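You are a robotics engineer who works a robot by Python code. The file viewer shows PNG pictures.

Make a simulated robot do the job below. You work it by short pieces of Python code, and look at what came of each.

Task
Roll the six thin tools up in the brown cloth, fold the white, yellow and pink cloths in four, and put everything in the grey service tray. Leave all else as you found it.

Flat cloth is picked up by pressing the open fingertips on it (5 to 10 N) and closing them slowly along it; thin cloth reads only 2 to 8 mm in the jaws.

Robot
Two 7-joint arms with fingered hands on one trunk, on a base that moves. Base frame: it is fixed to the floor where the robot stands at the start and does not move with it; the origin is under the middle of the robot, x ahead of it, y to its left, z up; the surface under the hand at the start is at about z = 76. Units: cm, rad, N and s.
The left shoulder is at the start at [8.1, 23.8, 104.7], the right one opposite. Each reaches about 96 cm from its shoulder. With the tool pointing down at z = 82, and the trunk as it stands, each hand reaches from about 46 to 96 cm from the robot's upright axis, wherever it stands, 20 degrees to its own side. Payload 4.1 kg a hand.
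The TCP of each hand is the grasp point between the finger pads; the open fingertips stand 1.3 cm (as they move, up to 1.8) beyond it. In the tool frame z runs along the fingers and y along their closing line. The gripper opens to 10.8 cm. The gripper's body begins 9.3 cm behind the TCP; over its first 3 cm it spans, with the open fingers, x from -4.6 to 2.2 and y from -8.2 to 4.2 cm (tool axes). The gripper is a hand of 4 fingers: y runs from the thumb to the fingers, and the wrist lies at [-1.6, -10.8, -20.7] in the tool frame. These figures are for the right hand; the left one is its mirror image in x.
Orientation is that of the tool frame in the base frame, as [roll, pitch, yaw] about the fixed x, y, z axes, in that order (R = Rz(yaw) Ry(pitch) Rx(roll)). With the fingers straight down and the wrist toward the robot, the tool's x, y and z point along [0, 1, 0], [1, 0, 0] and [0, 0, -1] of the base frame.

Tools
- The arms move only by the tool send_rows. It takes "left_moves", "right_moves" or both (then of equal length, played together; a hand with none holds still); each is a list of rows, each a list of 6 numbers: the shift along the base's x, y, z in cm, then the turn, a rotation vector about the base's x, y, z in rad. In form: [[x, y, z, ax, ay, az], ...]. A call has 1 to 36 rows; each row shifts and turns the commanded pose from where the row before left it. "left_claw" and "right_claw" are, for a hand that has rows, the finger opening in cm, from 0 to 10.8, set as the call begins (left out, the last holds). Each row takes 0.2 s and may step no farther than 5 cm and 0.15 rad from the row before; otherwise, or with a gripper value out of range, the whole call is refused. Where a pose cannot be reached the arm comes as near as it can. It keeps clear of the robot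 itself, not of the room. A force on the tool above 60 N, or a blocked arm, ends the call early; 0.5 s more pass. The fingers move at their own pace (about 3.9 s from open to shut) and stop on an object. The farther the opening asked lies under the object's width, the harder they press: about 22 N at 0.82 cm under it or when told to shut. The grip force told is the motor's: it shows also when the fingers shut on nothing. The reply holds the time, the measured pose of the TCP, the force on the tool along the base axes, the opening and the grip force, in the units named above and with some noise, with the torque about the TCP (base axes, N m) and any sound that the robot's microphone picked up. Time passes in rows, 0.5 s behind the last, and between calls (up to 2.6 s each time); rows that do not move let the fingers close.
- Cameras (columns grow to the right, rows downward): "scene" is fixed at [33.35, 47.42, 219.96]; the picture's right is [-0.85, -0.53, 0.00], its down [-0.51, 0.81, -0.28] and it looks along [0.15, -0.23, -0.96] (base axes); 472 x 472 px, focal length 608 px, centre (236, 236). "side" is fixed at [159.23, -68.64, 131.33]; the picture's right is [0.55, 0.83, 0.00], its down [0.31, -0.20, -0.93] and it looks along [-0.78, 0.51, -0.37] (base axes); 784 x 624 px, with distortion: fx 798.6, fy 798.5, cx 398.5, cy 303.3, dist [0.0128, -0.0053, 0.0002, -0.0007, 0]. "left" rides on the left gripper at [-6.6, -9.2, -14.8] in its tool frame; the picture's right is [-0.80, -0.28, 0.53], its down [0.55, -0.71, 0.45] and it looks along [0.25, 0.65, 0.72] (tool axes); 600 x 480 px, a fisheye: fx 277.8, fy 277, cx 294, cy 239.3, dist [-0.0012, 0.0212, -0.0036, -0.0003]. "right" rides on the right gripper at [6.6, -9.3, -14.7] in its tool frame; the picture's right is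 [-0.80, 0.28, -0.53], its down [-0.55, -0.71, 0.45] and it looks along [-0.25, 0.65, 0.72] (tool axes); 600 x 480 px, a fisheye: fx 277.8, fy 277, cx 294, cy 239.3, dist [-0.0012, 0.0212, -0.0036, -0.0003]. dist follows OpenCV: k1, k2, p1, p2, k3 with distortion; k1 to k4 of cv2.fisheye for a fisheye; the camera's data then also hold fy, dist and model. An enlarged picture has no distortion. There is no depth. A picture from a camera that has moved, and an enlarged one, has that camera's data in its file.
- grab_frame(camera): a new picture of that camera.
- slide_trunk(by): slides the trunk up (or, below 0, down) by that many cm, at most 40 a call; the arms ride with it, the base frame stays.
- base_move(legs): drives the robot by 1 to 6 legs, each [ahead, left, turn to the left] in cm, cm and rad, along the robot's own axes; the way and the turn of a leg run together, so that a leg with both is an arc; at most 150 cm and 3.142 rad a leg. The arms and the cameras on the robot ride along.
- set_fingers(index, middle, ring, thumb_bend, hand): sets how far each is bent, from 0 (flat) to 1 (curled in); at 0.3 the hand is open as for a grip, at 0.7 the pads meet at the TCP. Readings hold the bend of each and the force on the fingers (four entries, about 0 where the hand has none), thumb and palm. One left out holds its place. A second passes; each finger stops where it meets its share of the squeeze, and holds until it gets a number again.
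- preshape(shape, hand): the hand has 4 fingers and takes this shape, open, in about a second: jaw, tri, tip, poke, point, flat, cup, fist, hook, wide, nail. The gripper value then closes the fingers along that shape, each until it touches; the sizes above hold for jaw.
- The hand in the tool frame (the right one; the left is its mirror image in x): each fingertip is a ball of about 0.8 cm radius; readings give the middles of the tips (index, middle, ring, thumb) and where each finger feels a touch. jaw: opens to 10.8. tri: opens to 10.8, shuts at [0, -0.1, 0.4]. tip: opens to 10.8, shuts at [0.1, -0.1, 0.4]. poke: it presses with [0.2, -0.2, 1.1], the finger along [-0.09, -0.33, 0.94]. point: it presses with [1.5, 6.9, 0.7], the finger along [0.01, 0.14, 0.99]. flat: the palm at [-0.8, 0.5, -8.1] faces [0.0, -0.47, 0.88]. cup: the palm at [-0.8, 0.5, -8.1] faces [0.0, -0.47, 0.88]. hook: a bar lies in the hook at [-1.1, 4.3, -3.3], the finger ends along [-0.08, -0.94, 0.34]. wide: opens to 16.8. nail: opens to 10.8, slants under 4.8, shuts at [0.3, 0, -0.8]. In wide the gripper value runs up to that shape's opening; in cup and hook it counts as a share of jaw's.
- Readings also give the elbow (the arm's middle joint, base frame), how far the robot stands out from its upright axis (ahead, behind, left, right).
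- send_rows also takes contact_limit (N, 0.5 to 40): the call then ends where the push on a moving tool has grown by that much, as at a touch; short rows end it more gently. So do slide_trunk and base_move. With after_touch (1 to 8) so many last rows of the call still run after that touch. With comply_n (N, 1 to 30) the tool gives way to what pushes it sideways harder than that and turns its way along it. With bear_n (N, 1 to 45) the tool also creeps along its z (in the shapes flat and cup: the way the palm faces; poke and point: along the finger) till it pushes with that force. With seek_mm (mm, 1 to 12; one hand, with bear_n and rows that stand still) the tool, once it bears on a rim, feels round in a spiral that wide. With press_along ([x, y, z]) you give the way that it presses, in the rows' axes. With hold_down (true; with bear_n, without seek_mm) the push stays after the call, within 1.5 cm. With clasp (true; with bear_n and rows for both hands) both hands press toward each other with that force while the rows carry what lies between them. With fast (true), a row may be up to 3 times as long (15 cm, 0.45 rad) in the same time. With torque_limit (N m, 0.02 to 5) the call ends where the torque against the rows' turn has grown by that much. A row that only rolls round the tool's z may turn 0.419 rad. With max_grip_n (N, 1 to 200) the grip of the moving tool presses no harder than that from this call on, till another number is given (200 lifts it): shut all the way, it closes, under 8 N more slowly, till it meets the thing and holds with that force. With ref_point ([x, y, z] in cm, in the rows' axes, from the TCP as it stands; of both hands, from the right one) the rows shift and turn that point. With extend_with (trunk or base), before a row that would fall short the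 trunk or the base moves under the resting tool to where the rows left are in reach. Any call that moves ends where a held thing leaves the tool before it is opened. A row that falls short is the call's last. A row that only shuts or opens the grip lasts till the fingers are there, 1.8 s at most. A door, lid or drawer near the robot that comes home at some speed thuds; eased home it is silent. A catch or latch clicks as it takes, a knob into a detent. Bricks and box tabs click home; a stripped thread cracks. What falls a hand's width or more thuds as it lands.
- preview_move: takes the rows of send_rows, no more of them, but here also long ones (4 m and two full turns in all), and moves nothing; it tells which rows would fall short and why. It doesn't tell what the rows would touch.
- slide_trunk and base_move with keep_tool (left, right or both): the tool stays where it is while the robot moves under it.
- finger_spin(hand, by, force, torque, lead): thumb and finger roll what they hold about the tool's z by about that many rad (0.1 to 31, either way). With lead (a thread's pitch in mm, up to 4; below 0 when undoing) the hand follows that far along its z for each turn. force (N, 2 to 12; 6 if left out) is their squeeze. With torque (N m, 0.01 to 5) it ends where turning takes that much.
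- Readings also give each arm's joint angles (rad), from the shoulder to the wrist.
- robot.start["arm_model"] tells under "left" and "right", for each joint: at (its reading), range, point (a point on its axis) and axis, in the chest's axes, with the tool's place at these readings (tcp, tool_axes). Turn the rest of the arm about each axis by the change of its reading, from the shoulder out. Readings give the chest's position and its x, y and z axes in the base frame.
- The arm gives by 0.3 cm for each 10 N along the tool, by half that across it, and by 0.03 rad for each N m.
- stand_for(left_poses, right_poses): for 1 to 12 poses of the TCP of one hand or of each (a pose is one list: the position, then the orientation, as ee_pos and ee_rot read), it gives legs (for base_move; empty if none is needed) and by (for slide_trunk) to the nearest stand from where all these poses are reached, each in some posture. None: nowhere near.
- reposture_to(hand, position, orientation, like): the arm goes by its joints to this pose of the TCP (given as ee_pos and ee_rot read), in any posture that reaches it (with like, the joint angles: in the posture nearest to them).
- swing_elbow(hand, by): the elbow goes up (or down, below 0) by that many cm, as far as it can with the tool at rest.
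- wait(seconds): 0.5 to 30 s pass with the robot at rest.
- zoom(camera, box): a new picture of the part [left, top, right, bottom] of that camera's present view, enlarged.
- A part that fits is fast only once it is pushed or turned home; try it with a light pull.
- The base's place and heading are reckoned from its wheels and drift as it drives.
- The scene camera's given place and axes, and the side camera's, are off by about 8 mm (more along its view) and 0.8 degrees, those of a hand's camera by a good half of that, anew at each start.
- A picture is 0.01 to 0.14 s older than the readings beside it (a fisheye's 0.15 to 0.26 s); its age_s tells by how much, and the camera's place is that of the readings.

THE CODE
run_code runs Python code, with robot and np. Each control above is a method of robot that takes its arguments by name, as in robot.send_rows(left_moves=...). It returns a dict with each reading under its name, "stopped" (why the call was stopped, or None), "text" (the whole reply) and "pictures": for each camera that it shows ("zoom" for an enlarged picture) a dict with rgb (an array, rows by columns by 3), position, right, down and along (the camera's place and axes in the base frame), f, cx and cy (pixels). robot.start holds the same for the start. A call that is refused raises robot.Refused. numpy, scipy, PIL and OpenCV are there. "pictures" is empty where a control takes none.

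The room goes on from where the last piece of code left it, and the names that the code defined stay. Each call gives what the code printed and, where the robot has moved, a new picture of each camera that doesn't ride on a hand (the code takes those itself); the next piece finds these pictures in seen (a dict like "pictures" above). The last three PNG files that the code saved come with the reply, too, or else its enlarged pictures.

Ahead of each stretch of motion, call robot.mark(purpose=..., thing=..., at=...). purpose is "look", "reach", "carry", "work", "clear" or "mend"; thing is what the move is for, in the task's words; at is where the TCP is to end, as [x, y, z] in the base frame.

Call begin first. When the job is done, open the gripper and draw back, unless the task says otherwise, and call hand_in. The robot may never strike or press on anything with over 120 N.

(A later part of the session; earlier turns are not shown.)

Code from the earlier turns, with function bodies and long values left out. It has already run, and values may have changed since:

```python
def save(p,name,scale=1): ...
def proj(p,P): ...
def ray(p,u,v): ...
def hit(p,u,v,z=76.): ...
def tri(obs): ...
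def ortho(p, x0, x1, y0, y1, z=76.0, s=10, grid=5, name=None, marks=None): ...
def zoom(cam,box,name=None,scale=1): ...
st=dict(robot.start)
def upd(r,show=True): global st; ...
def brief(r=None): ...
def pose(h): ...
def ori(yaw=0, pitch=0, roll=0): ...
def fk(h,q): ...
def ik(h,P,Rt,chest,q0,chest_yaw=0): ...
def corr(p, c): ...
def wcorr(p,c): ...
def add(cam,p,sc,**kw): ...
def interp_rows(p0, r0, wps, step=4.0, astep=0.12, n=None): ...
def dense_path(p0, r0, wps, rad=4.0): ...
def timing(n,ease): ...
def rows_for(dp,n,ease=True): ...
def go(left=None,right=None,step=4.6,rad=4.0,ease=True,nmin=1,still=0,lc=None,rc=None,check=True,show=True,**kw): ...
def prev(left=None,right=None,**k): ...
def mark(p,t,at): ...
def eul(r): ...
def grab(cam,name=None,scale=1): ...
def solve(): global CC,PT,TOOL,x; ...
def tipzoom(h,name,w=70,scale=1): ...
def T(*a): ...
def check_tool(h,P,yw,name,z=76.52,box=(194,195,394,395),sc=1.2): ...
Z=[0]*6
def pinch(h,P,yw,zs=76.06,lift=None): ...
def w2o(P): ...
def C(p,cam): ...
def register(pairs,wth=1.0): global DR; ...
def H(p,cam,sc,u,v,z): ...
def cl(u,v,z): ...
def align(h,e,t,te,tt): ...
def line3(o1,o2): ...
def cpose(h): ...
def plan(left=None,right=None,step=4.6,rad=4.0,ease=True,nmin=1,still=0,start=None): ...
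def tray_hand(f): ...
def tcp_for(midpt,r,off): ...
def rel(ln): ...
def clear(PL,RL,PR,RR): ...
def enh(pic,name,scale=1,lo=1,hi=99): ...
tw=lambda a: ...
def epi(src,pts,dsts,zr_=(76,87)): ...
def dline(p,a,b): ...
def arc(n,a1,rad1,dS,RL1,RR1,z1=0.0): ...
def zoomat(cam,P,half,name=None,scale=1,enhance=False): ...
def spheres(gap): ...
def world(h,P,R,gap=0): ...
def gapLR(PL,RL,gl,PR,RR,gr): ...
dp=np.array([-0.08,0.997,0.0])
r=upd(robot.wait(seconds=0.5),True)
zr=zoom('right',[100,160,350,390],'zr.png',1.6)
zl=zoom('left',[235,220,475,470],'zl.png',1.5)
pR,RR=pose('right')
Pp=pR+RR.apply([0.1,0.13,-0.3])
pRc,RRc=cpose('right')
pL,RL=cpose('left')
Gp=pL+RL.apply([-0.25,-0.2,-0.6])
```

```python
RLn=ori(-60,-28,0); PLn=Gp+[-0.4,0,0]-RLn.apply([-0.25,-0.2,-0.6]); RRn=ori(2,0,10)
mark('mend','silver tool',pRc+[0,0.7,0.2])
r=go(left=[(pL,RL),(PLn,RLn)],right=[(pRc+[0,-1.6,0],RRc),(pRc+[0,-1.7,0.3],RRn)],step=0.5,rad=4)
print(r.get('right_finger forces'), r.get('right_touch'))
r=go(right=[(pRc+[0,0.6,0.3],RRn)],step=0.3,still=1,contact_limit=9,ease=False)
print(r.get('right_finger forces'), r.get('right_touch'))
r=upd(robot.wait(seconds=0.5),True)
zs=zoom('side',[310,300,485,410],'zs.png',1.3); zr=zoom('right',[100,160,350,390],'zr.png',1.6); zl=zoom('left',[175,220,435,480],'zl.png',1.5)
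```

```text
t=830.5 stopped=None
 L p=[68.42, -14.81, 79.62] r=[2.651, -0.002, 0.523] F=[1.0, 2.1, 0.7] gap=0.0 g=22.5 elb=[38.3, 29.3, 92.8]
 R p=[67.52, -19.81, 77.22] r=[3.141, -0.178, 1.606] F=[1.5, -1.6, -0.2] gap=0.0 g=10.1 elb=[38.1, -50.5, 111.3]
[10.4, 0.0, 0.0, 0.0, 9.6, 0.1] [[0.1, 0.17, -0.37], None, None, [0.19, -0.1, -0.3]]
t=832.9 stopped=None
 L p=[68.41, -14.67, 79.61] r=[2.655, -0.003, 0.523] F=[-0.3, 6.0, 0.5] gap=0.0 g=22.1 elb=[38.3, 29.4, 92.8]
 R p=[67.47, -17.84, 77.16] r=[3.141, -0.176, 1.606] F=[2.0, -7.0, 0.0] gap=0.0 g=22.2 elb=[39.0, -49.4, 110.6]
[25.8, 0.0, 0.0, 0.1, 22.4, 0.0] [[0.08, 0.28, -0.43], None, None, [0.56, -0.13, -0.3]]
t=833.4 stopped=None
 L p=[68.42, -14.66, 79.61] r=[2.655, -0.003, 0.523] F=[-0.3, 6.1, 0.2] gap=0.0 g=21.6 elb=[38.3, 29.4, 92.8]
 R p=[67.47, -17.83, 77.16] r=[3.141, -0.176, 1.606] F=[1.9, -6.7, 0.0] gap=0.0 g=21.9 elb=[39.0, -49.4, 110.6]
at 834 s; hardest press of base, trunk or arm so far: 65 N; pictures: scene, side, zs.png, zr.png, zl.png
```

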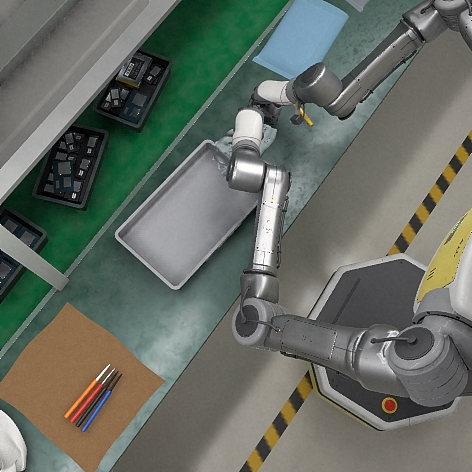

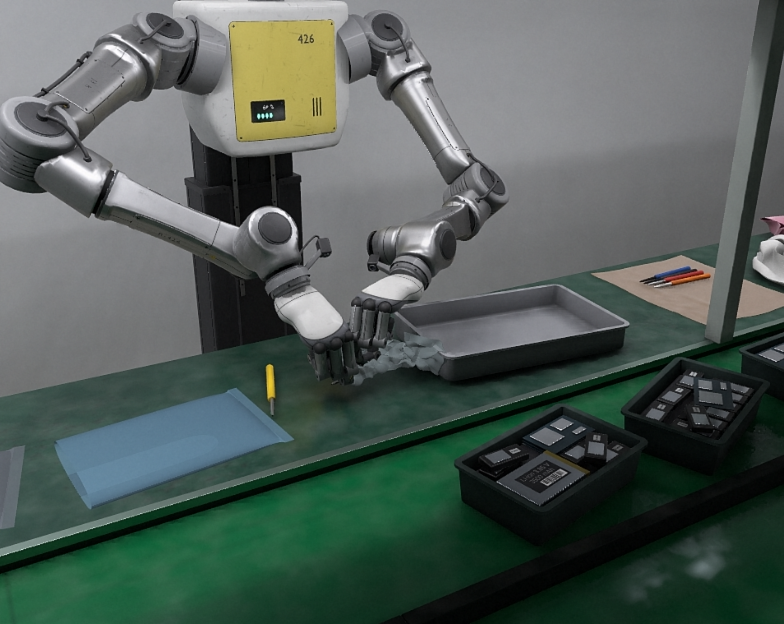

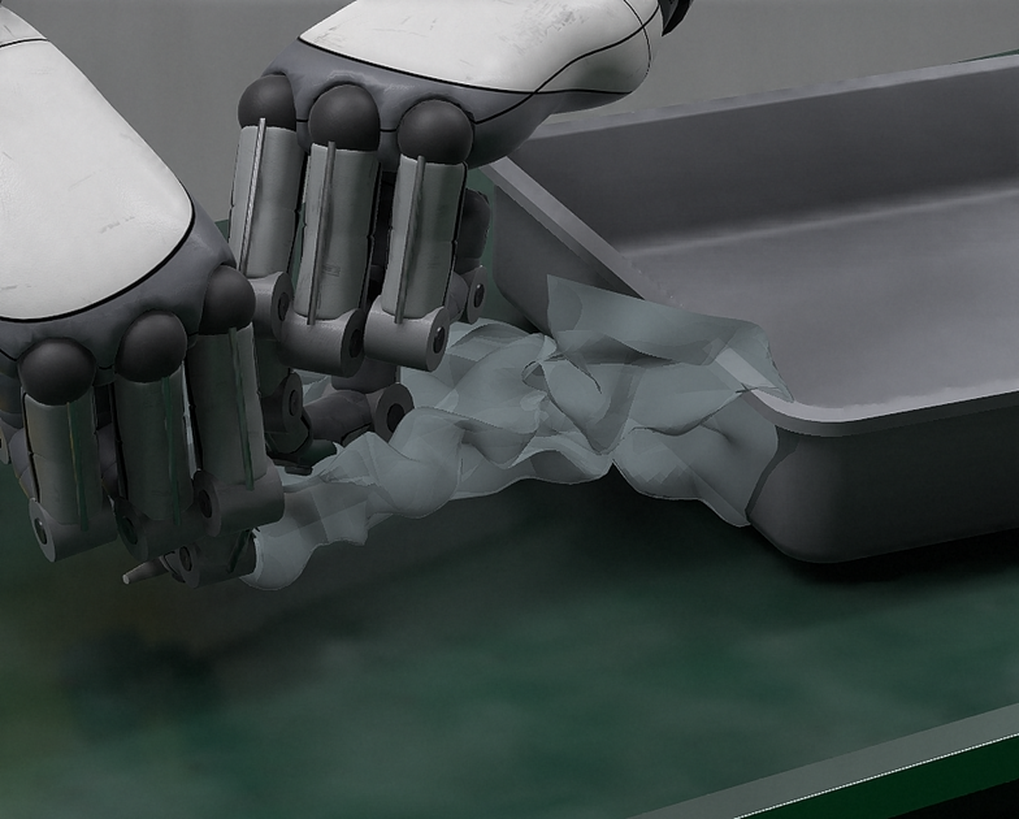

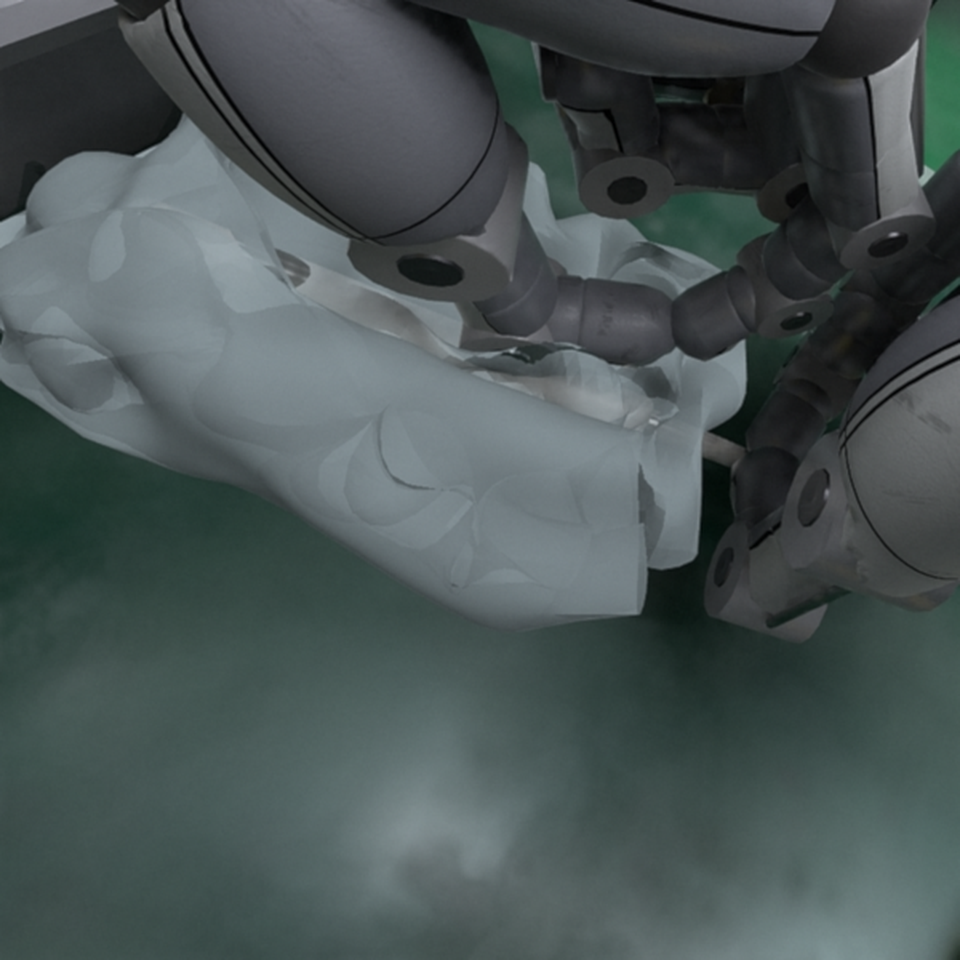

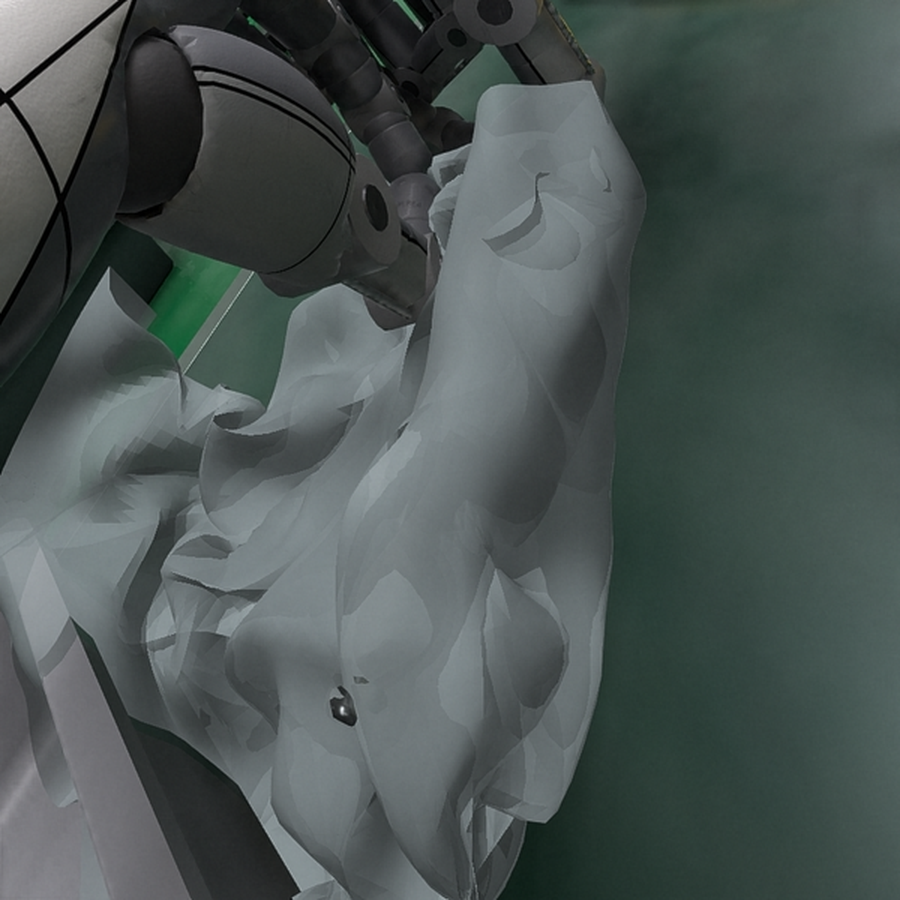

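```python
pRc,RRc=cpose('right'); pL,RL=cpose('left')
for lo in [(0,0,18),(-20,0,15),(-30,-5,12),(0,0,8)]:
  for ro in [(90,0,0),(90,-15,0),(70,-10,0),(60,0,15),(0,0,35)]:
    print(lo,ro,gapLR(np.array([67.3,-7,77.]),ori(*lo),2.5,np.array([65,-15.5,76.6]),ori(*ro),3),end=' | ')
  print()
WR=[(pRc+[0,-1.3,0],RRc),(pRc+[0,-3,3],RRc),(np.array([66,-24,83.]),ori(45,0,5)),(np.array([65,-22,82.]),ori(85,-10,0)),(np.array([65,-15.5,76.8]),ori(85,-10,0)),(np.array([67,-24,77.5]),ori(85,-10,0))]
prev(right=WR)
sc=grab('scene'); ortho(C(sc,'scene'),50,90,-35,35,z=81.0,s=12,grid=5,name='o.png')
```

```text
(0, 0, 18) (90, 0, 0) (-0.5, 8, 4) | (0, 0, 18) (90, -15, 0) (1.0, 12, 4) | (0, 0, 18) (70, -10, 0) (0.0, 12, 4) | (0, 0, 18) (60, 0, 15) (0.3, 12, 4) | (0, 0, 18) (0, 0, 35) (0.2, 15, 15) | 
(-20, 0, 15) (90, 0, 0) (-0.9, 4, 11) | (-20, 0, 15) (90, -15, 0) (1.0, 4, 11) | (-20, 0, 15) (70, -10, 0) (0.9, 12, 4) | (-20, 0, 15) (60, 0, 15) (-0.2, 4, 4) | (-20, 0, 15) (0, 0, 35) (2.0, 15, 15) | 
(-30, -5, 12) (90, 0, 0) (-0.9, 4, 11) | (-30, -5, 12) (90, -15, 0) (1.2, 4, 11) | (-30, -5, 12) (70, -10, 0) (1.6, 4, 11) | (-30, -5, 12) (60, 0, 15) (-0.0, 4, 4) | (-30, -5, 12) (0, 0, 35) (4.4, 2, 1) | 
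(0, 0, 8) (90, 0, 0) (1.1, 8, 4) | (0, 0, 8) (90, -15, 0) (2.3, 7, 2) | (0, 0, 8) (70, -10, 0) (1.9, 12, 4) | (0, 0, 8) (60, 0, 15) (2.1, 12, 4) | (0, 0, 8) (0, 0, 35) (0.1, 15, 15) | 
every row is in reach
right fingertips at the last pose, as now bent (base frame): [[66.7, -23.3, 78.4], [67.8, -25.3, 83.6], [69.5, -25.6, 84.4], [66.6, -24.5, 78.3]]
at 837 s; hardest press of base, trunk or arm so far: 65 N; pictures: scene, side, o.png
```

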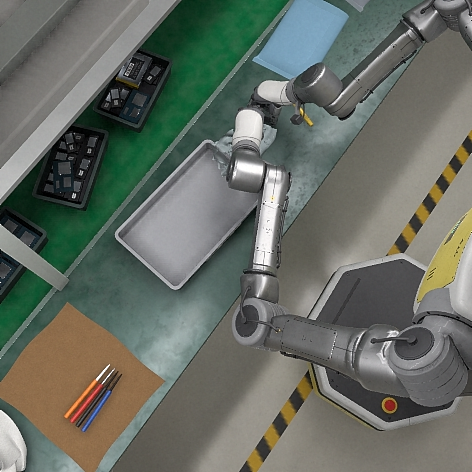

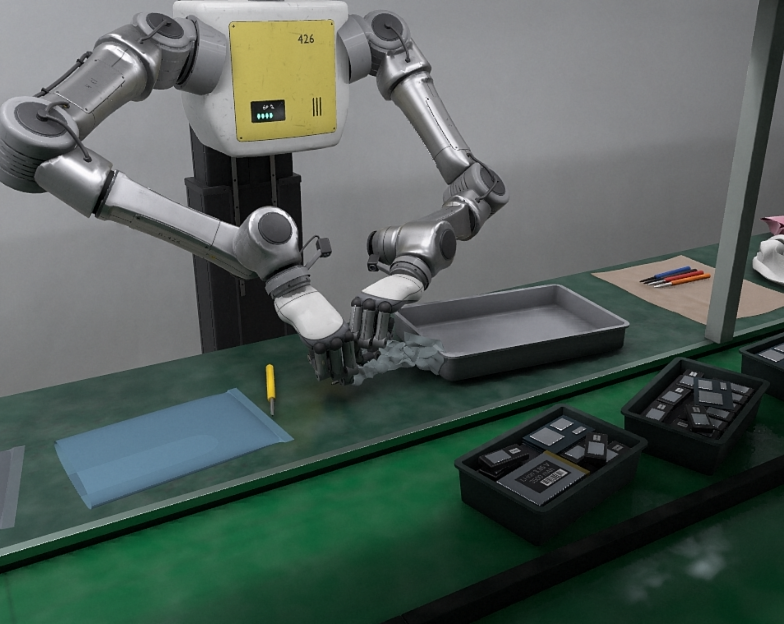

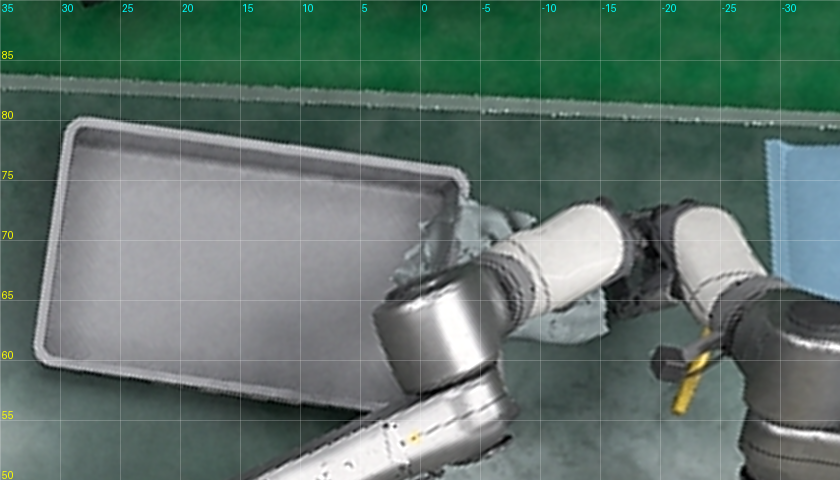

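```python
mark('mend','silver tool',[67.3,-7.5,84])
r=go(left=[(pL+[0,0,-1.0],RL)],right=[(pRc+[0,-1.6,-0.1],RRc)],step=0.5)
pRc,RRc=cpose('right'); pL,RL=cpose('left')
RLs=ori(-5,0,8)
WR=[(pRc,RRc),(pRc+[0,-1.5,2.5],RRc),(np.array([66,-25,82.]),ori(40,0,5)),(np.array([65,-25,81.5]),ori(80,-12,0))]
WL=[(pL,RL),(pL+[0,0.5,3.5],RL),(np.array([67.8,-10,85.]),ori(-35,-12,4)),(np.array([67.3,-7.5,84.]),RLs)]
print([gapLR(*a,3,*b,2) for a,b in zip(WL,WR)])
r=go(left=WL[:1],right=WR[:1],lc=2.8,rc=2.8,nmin=3)
r=go(left=WL[1:],right=WR[1:],step=1.6,rad=5,still=1)
robot.wait(seconds=0.5)
zs=zoom('side',[300,290,475,410],'zs.png',1.3); pr=grab('right','r.png',1.6); zl=zoom('left',[215,220,475,480],'zl.png',1.5)
```

```text
t=838.6 stopped=None
 L p=[68.39, -14.85, 78.84] r=[2.655, -0.002, 0.523] F=[1.2, 3.2, 4.7] gap=0.0 g=22.1 elb=[38.1, 29.1, 92.5]
 R p=[67.42, -19.23, 76.98] r=[-3.142, -0.176, 1.607] F=[0.7, 0.9, -0.3] gap=0.0 g=21.8 elb=[38.5, -50.1, 111.2]
[(1.1, 1, 2), (2.6, 1, 3), (7.4, 2, 3), (9.3, 15, 4)]
t=841.6 stopped=None
 L p=[68.25, -14.82, 78.85] r=[2.653, -0.003, 0.527] F=[0.6, 2.0, 0.9] gap=2.92 g=0.0 elb=[37.9, 29.1, 92.3]
 R p=[67.43, -19.24, 77.02] r=[-3.142, -0.176, 1.606] F=[0.8, 0.5, 0.7] gap=2.77 g=0.0 elb=[38.5, -50.1, 111.2]
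t=847.8 stopped=None
 L p=[67.32, -7.49, 83.95] r=[3.136, -0.138, 1.486] F=[1.6, 0.6, 0.6] gap=2.77 g=0.1 elb=[39.9, 20.3, 94.2]
 R p=[64.99, -25.02, 81.51] r=[2.932, -0.005, 2.97] F=[0.8, -0.1, -1.6] gap=2.77 g=0.1 elb=[40.7, -49.3, 123.0]
at 848 s; hardest press of base, trunk or arm so far: 65 N; pictures: scene, side, zs.png, r.png, zl.png
```

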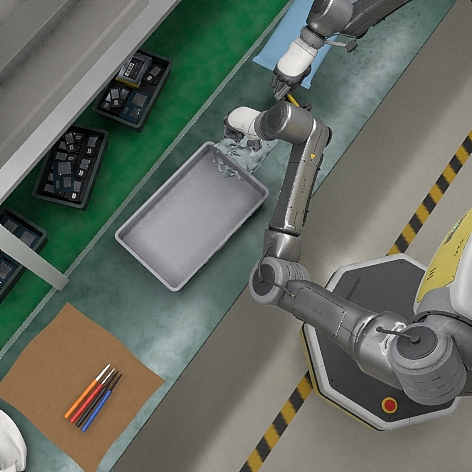

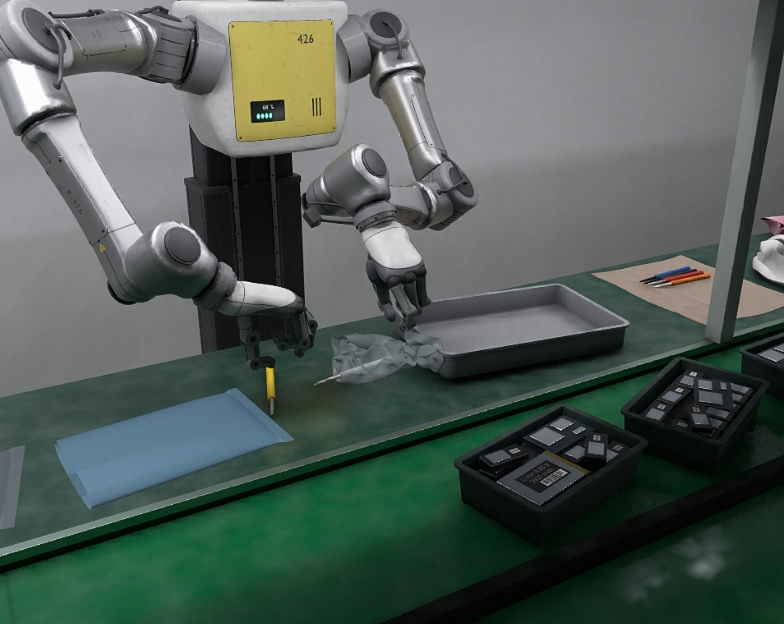

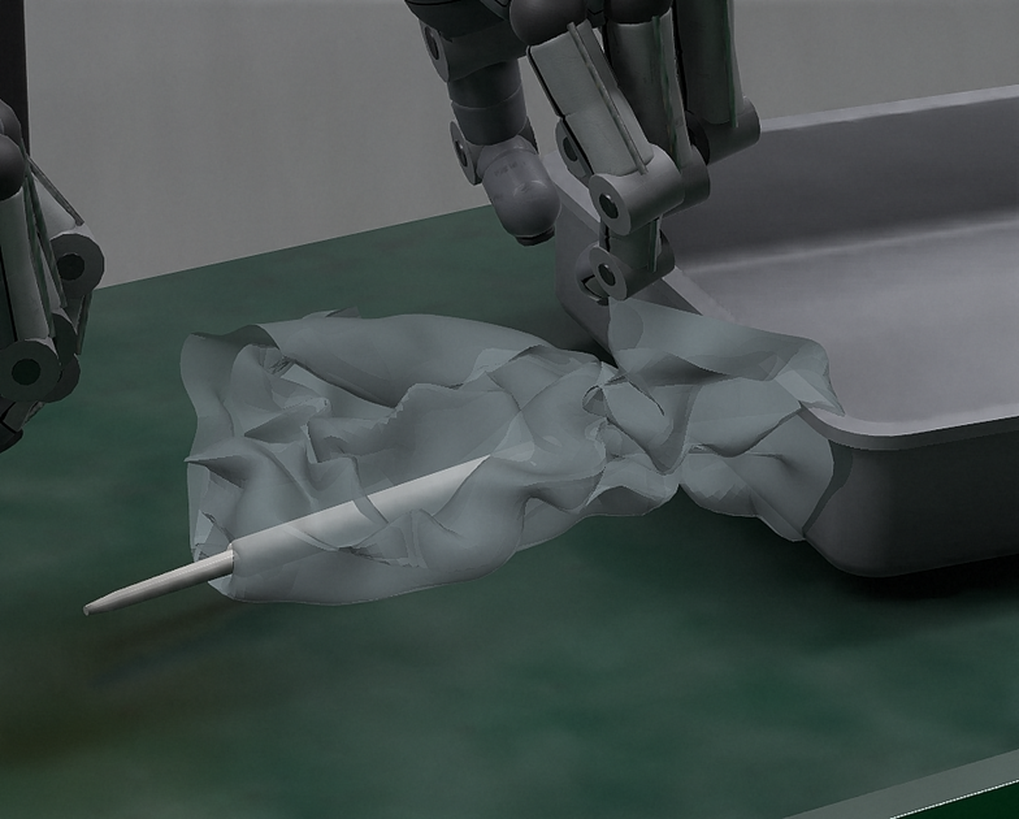

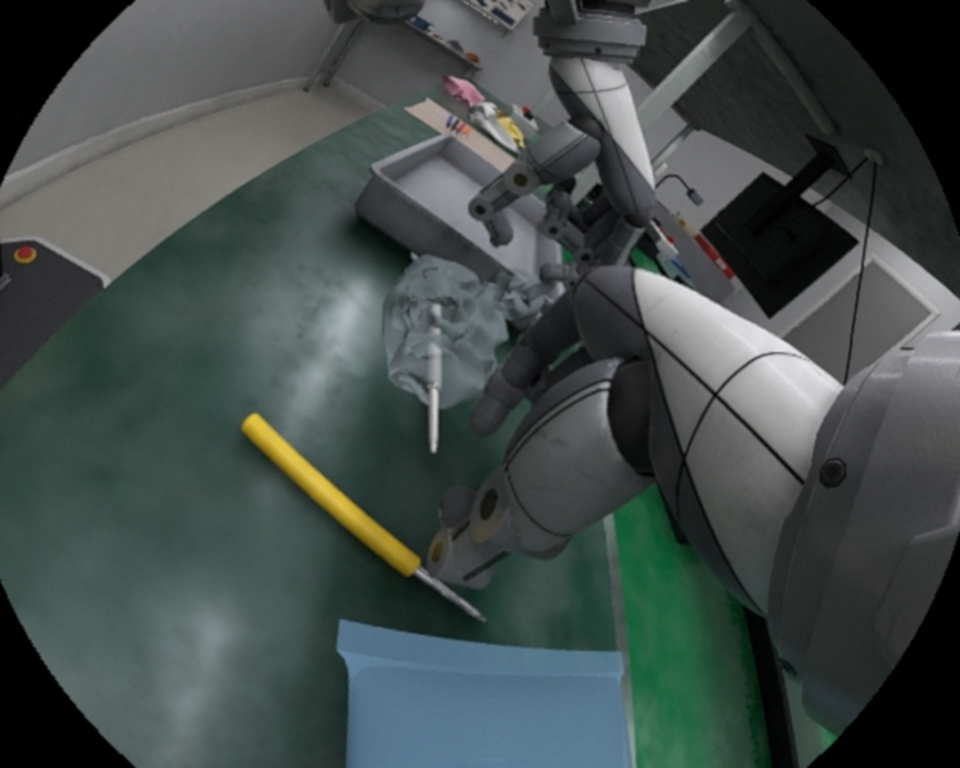

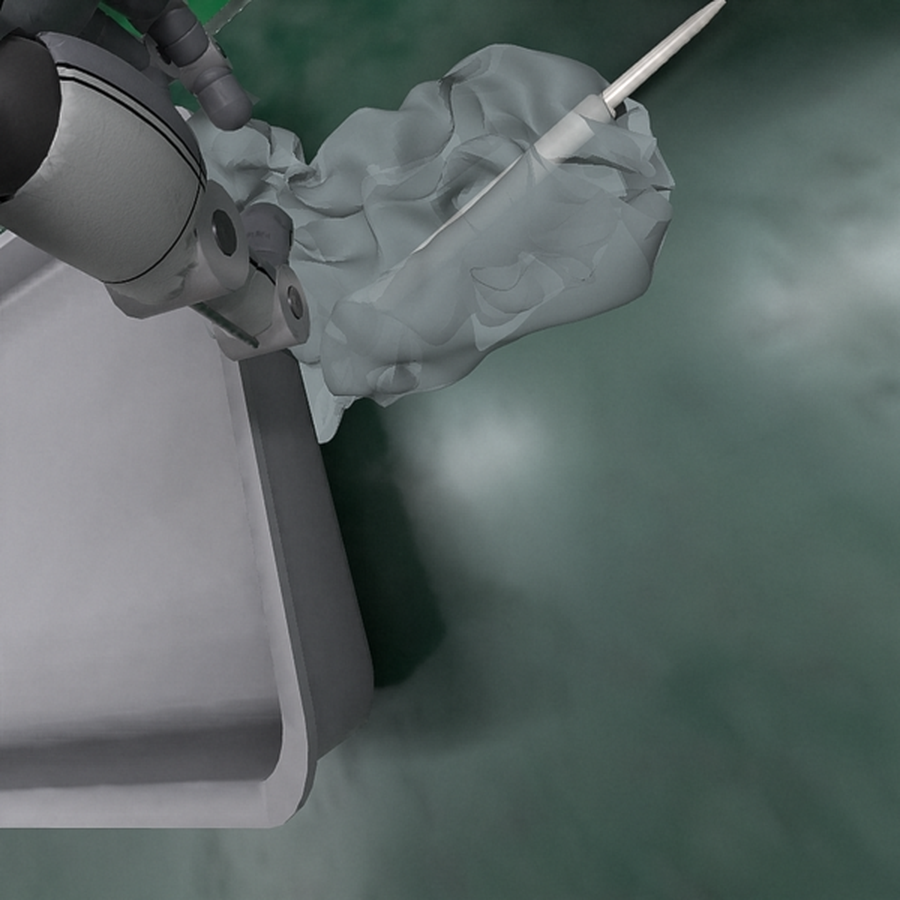

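```python
zr=zoom('right',[220,150,330,290],'zr.png',1.6)
S,res=T(('side',zs,1.3,235,560),('left',zl,1.5,607,101),('right',pr,1.6,434,388)); print(S,res)
Tp,res=T(('side',zs,1.3,86,610),('left',zl,1.5,723,1),('right',pr,1.6,434,450)); print(Tp,res)
ln=line3(('side',zs,1.3,(86,610),(450,485)),('right',pr,1.6,(434,450),(436,310))); p0,dv=ln; dd=dv if dv[1]>0 else -dv
print(dd,np.degrees(np.arctan2(dd[1],dd[0])),Tp+15*dd)
print('rim',H(zl,'left',1.5,243,380,80.6),H(zl,'left',1.5,305,750,80.6))
```

```text
[ 65.38 -16.47  77.14] [0.1  0.12 0.13]
[ 65.84 -20.94  77.07] [0.05 0.08 0.05]
plane angle 90.0
[-0.09661981  0.99529109  0.0077621 ] 95.54472454372933 [64.39070286 -6.01063359 77.18643154]
rim [63.6033555  -2.03798398 80.6       ] [55.46100772 -0.43725056 80.6       ]
at 848 s; hardest press of base, trunk or arm so far: 65 N; pictures: zr.png
```

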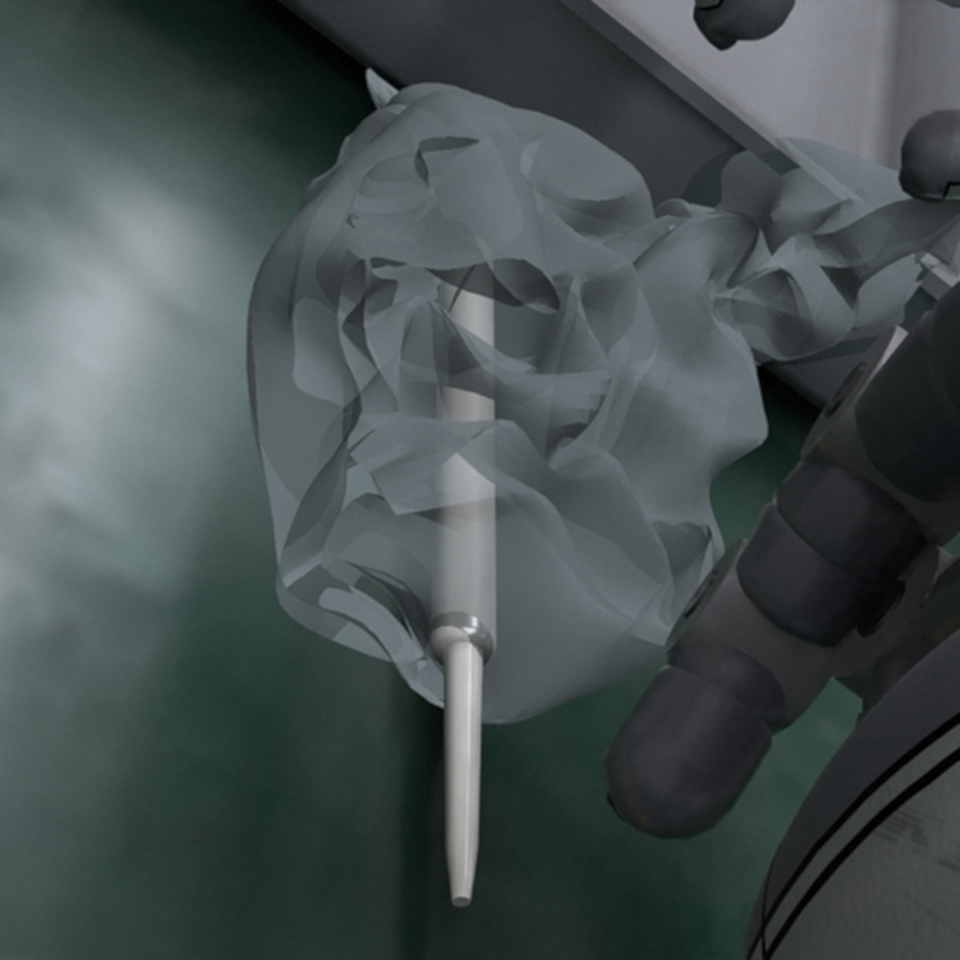

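```python
RLs=ori(3,0,8); G=Tp+13.2*dd; PLs=G-RLs.apply([-0.25,-0.2,-0.6]); print(G,PLs)
PLs[2]=77.3
mark('mend','silver tool',PLs)
r=go(left=[(PLs+[0.6,0,5.0],RLs),(PLs+[0.3,0,2.0],RLs),(PLs,RLs)],step=0.9,lc=3.3,contact_limit=16)
r=upd(robot.send_rows(left_moves=[Z]*5,bear_n=12,press_along=[0,0,-1]),True)
robot.wait(seconds=0.5)
zs=zoom('side',[300,290,475,410],'zs.png',1.3); zr=zoom('right',[220,150,330,290],'zr.png',1.6); zl=zoom('left',[215,160,475,420],'zl.png',1.5)
```

```text
[64.56461852 -7.80215756 77.17245976] [64.74701751 -7.46107321 76.61309219]
t=851.9 stopped=None
 L p=[64.78, -7.62, 77.59] r=[3.138, -0.138, 1.622] F=[2.1, 0.2, 9.7] gap=3.25 g=0.0 elb=[37.0, 19.4, 91.5]
 R p=[64.96, -25.0, 81.53] r=[2.932, -0.005, 2.968] F=[0.7, -0.1, -1.6] gap=2.77 g=0.1 elb=[40.8, -49.3, 123.0]
t=853.3 stopped=None
 L p=[64.8, -7.61, 77.49] r=[3.14, -0.136, 1.622] F=[1.6, 0.6, 10.0] gap=3.3 g=0.0 elb=[37.0, 19.4, 91.5]
 R p=[64.95, -25.0, 81.54] r=[2.932, -0.005, 2.968] F=[0.8, -0.1, -1.6] gap=2.77 g=0.0 elb=[40.8, -49.3, 123.0]
at 855 s; hardest press of base, trunk or arm so far: 65 N; pictures: scene, side, zs.png, zr.png, zl.png
```

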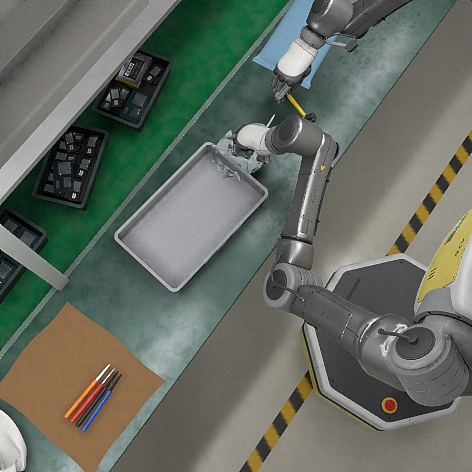

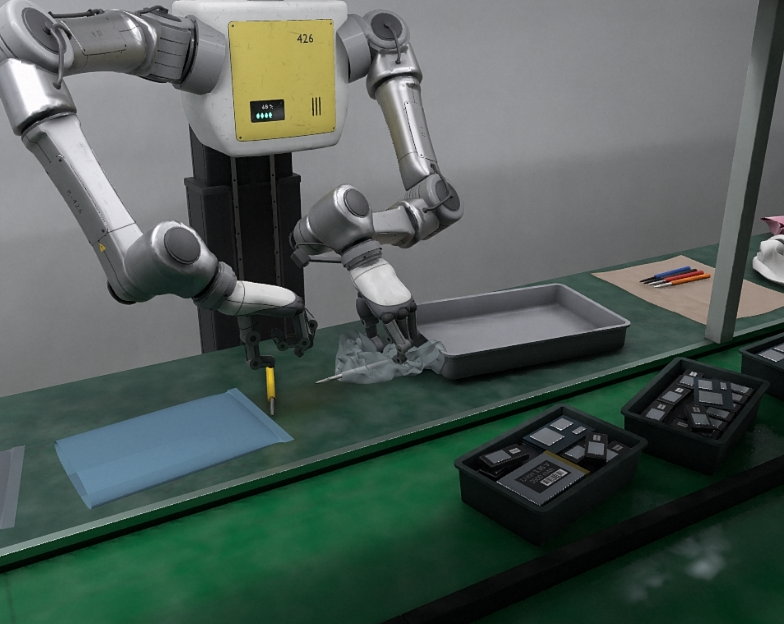

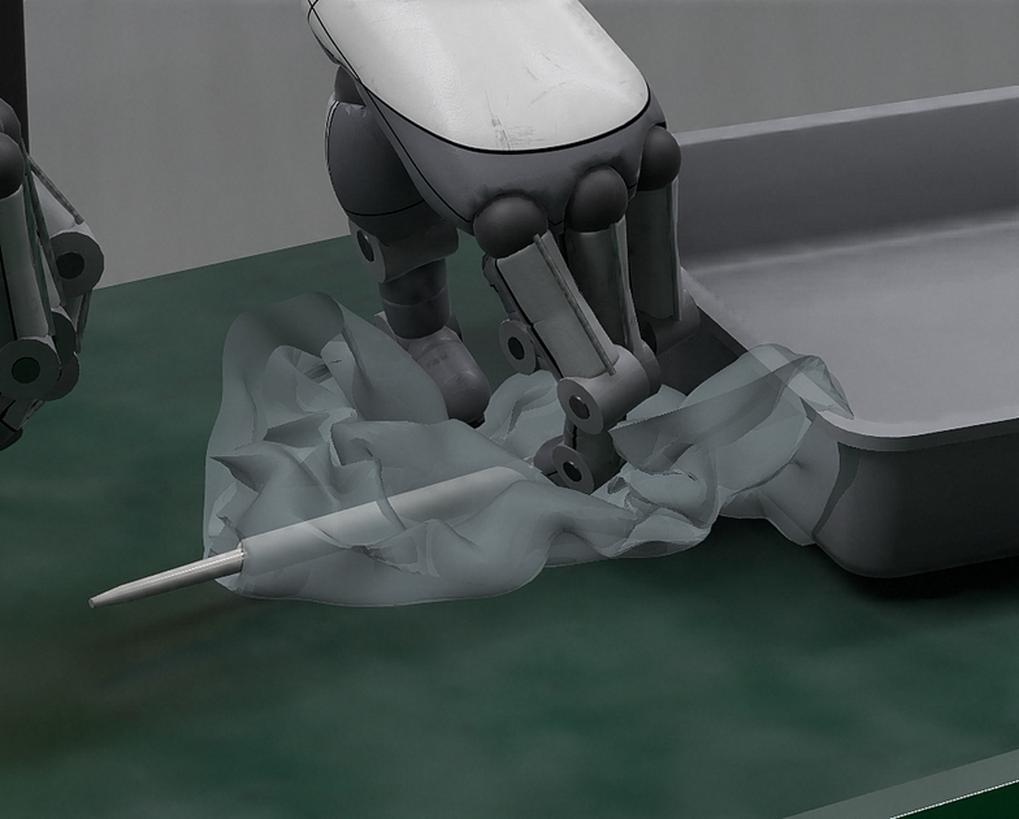

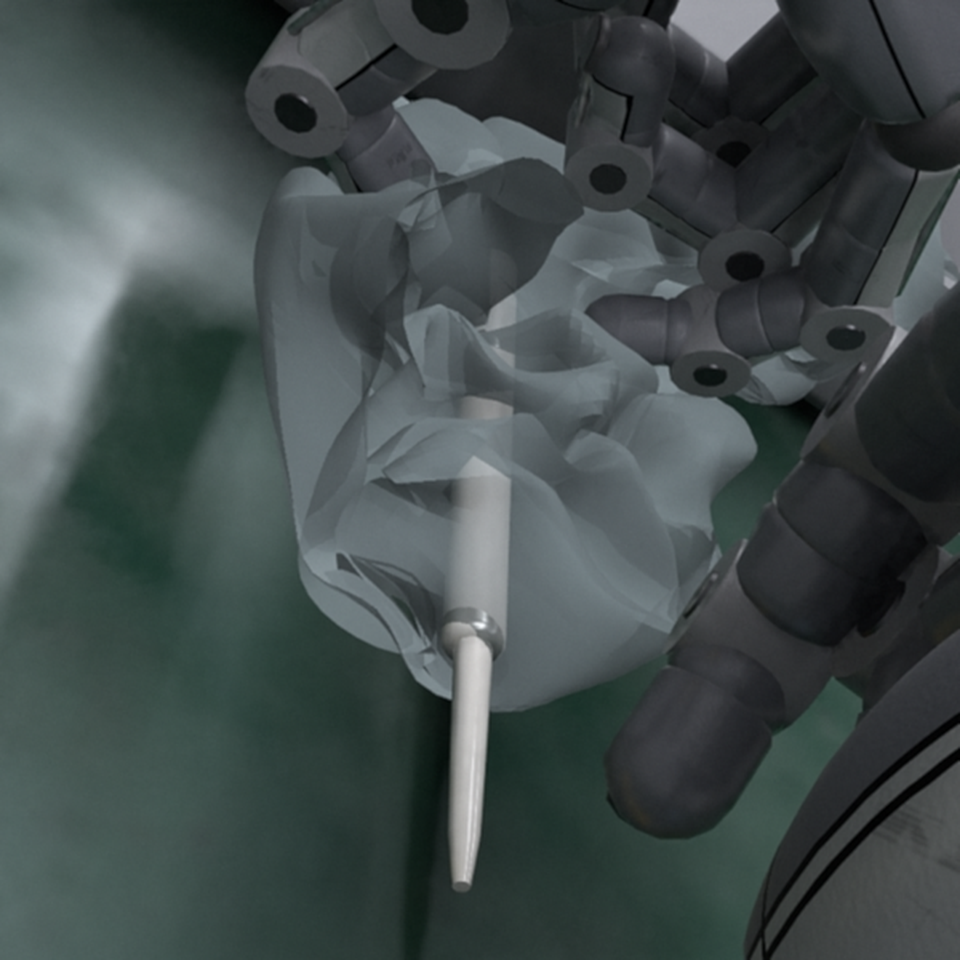

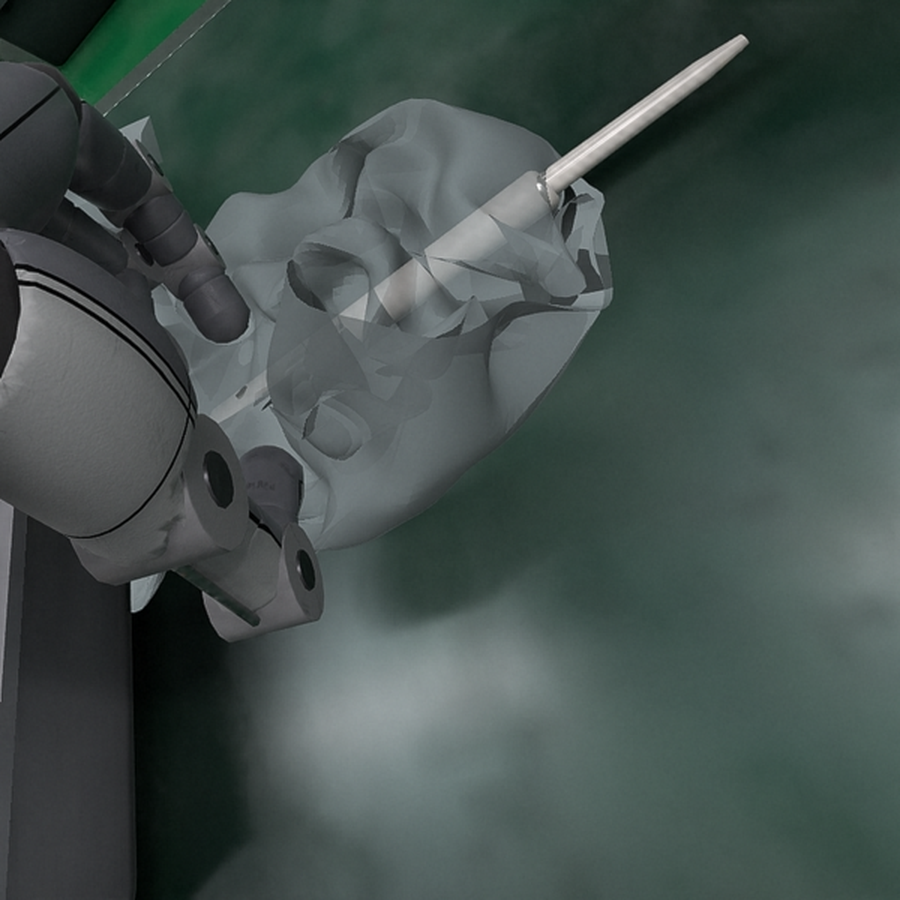

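```python
print(pose('left'), pose('right'))
print({k:st[k] for k in st if k not in ('text','pictures')})
pl=grab('left','l.png',1.5)
pr=grab('right','r.png',1.5)
ps=zoomat('side',[65,-13,77],14,'s.png',1.5) 
```

```text
(array([64.8 , -7.61, 77.49]), Rotation.from_matrix(array([[-0.05070871,  0.99869916, -0.00534865],
                            [ 0.98946773,  0.05096559,  0.13548479],
                            [ 0.13558114,  0.00157795, -0.99076499]]))) (array([ 64.95, -25.  ,  81.54]), Rotation.from_matrix(array([[-0.98495828,  0.16996689,  0.03111976],
                            [ 0.17271996,  0.96323557,  0.20577915],
                            [ 0.00499998,  0.20805888, -0.97810352]])))
{'stopped': None, 't': 853.3, 'left_ee_pos': [64.8, -7.61, 77.49], 'left_ee_rot': [3.14, -0.136, 1.622], 'left_wrist_force': [1.6, 0.6, 10.0], 'left_torque': [-0.26, 0.25, -0.22], 'left_finger_gap': 3.3, 'left_grasp_force': 0.0, 'left_shape': 'nail', 'left_bend': [0.65, 0.93, 0.95, 0.29], 'left_finger forces': [0.0, 0.0, 0.0, 0.0, 0.0, 0.0], 'left_fingertips': [[-0.1, 2.4, -0.83], [1.1, -0.41, -5.15], [2.72, -0.86, -6.0], [0.04, -2.5, -0.92]], 'left_joint angles': [0.74, 0.017, -1.033, 1.454, -0.01, -1.646, 1.18], 'left_elbow': [37.0, 19.4, 91.5], 'right_ee_pos': [64.95, -25.0, 81.54], 'right_ee_rot': [2.932, -0.005, 2.968], 'right_wrist_force': [0.8, -0.1, -1.6], 'right_torque': [0.25, 0.03, -0.08], 'right_finger_gap': 2.77, 'right_grasp_force': 0.0, 'right_shape': 'nail', 'right_bend': [0.68, 0.93, 0.95, 0.29], 'right_finger forces': [0.0, 0.0, 0.0, 0.0, 0.0, 0.0], 'right_fingertips': [[0.19, 2.19, -0.74], [-0.96, -0.41, -5.07], [-2.8, -0.81, -5.96], [0.04, -2.17, -0.95]], 'right_joint angles': [1.428, 1.112, -2.255, 1.536, 0.325, 0.614, 0.841], 'right_elbow': [40.8, -49.3, 123.0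], 'trunk travel left (down, up)': [-69.8, 24.2], 'robot x, y, heading': [3.25, 0.08, 0.015], 'stands out': [68.0, 29.0, 31.0, 58.0], 'chest position': [3.71, 0.0, 119.22], 'chest axes': [[0.9999, 0.0153, -0.0033], [-0.0153, 0.9999, 0.002], [0.0034, -0.0019, 1.0]], 'arm_model': {'left': {'at': [0.5222, 1.03166, -0.10193, 2.42042, 0.97616, -1.84481, 0.90268], 'range': [[-1.15192, 2.96706], [-0.40143, 2.56563], [-2.56563, 2.56563], [0.03491, 2.51327], [-2.86234, 2.86234], [-2.00713, 2.00713], [-3.00197, 3.00197]], 'point': [[6.59, 16.53, 0.06], [7.68, 23.81, 0.35], [11.96, 33.33, -4.44], [24.77, 54.91, -14.36], [30.95, 48.17, -8.19], [41.98, 35.25, 7.86], [45.32, 35.26, 3.49]], 'axis': [[0.0012, -0.9552, -0.2958], [0.8648, -0.1476, 0.4799], [-0.3728, -0.829, 0.4169], [0.2466, -0.5216, -0.8168], [-0.3107, 0.7557, -0.5765], [-0.6222, -0.6202, -0.4777], [-0.6077, -0.0021, 0.7942]], 'slides': [False, False, False, False, False, False, False], 'tcp': [52.96, 33.68, -12.76], 'tool_axes': [[-0.002, 1.0, 0.0011], [1.0, 0.002, 0.0073], [0.0073, 0.0011, -1.0]]}, 'right': {'at': [1.37968, 1.12347, -0.87511, 1.6708, -1.91899, 1.47341, -2.32722], 'range': [[-1.15192, 2.96706], [-0.40143, 2.56563], [-2.56563, 2.56563], [0.03491, 2.51327], [-2.86234, 2.86234], [-2.00713, 2.00713], [-3.00197, 3.00197]], 'point': [[6.59, -16.6, 0.05], [8.72, -23.44, 1.74], [16.38, -31.93, 2.84], [36.38, -49.67, 6.51], [45.06, -44.15, 10.47], [54.83, -23.44, 15.15], [58.16, -23.44, 10.77]], 'axis': [[-0.0011, -0.9554, 0.2952], [-0.1862, -0.2898, -0.9388], [0.6669, -0.7389, 0.0958], [-0.3195, -0.1674, 0.9327], [0.6032, 0.7232, 0.3364], [-0.5779, 0.687, -0.4405], [0.6057, -0.0007, -0.7957]], 'slides': [False, False, False, False, False, False, False], 'tcp': [65.76, -21.83, -5.49], 'tool_axes': [[0.0011, 1.0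, 0.0], [1.0, -0.0011, 0.0049], [0.0049, 0.0, -1.0]]}}, "left joints allow a turn about the tool's z of": [2.618, -0.698], "right joints allow a turn about the tool's z of": [2.269, -6.283], 'left_mean force': [2.14, -0.32, 10.38], 'right_mean force': [0.72, -0.08, -1.62], 'right_touch': [[0.15, 0.2, -0.33], None, None, [0.47, -0.05, -0.32]], 'left_touch': [[-0.16, 3.3, 0.55], None, None, [0.85, -3.19, 0.43]], 'stopped in row 5 (right hand)': 'the held thing left the tool; the commanded pose is now the measured one', 'left_still pressing with': 22, 'stopped in row 13 (right hand)': 'the held thing left the tool; the commanded pose is now the measured one', 'stopped in row 8 (left hand)': "the force on the tool changed by as much as was asked; the commanded pose now lies on the row's line, as far along as the tool got", 'stopped in row 4 (left hand)': 'the held thing left the tool; the commanded pose is now the measured one', 'the right forearm leant on something, up to 66 N': '', 'hardest press of base, trunk or arm so far': '65 N', 'stops so far': 1, 'stopped in row 10 (right hand)': 'the arm was blocked (forearm on something outside); the commanded pose is now the measured one', 'stopped in row 32 (left hand)': "the force on the tool changed by as much as was asked; the commanded pose now lies on the row's line, as far along as the tool got", 'right_still pressing with': 32, 'stopped in row 14 (left hand)': "the force on the tool changed by as much as was asked; the commanded pose now lies on the row's line, as far along as the tool got", 'stopped in row 6 (right hand)': 'the held thing left the tool; the commanded pose is now the measured one'}
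at 858 s; hardest press of base, trunk or arm so far: 65 N; pictures: l.png, r.png, s.png
```

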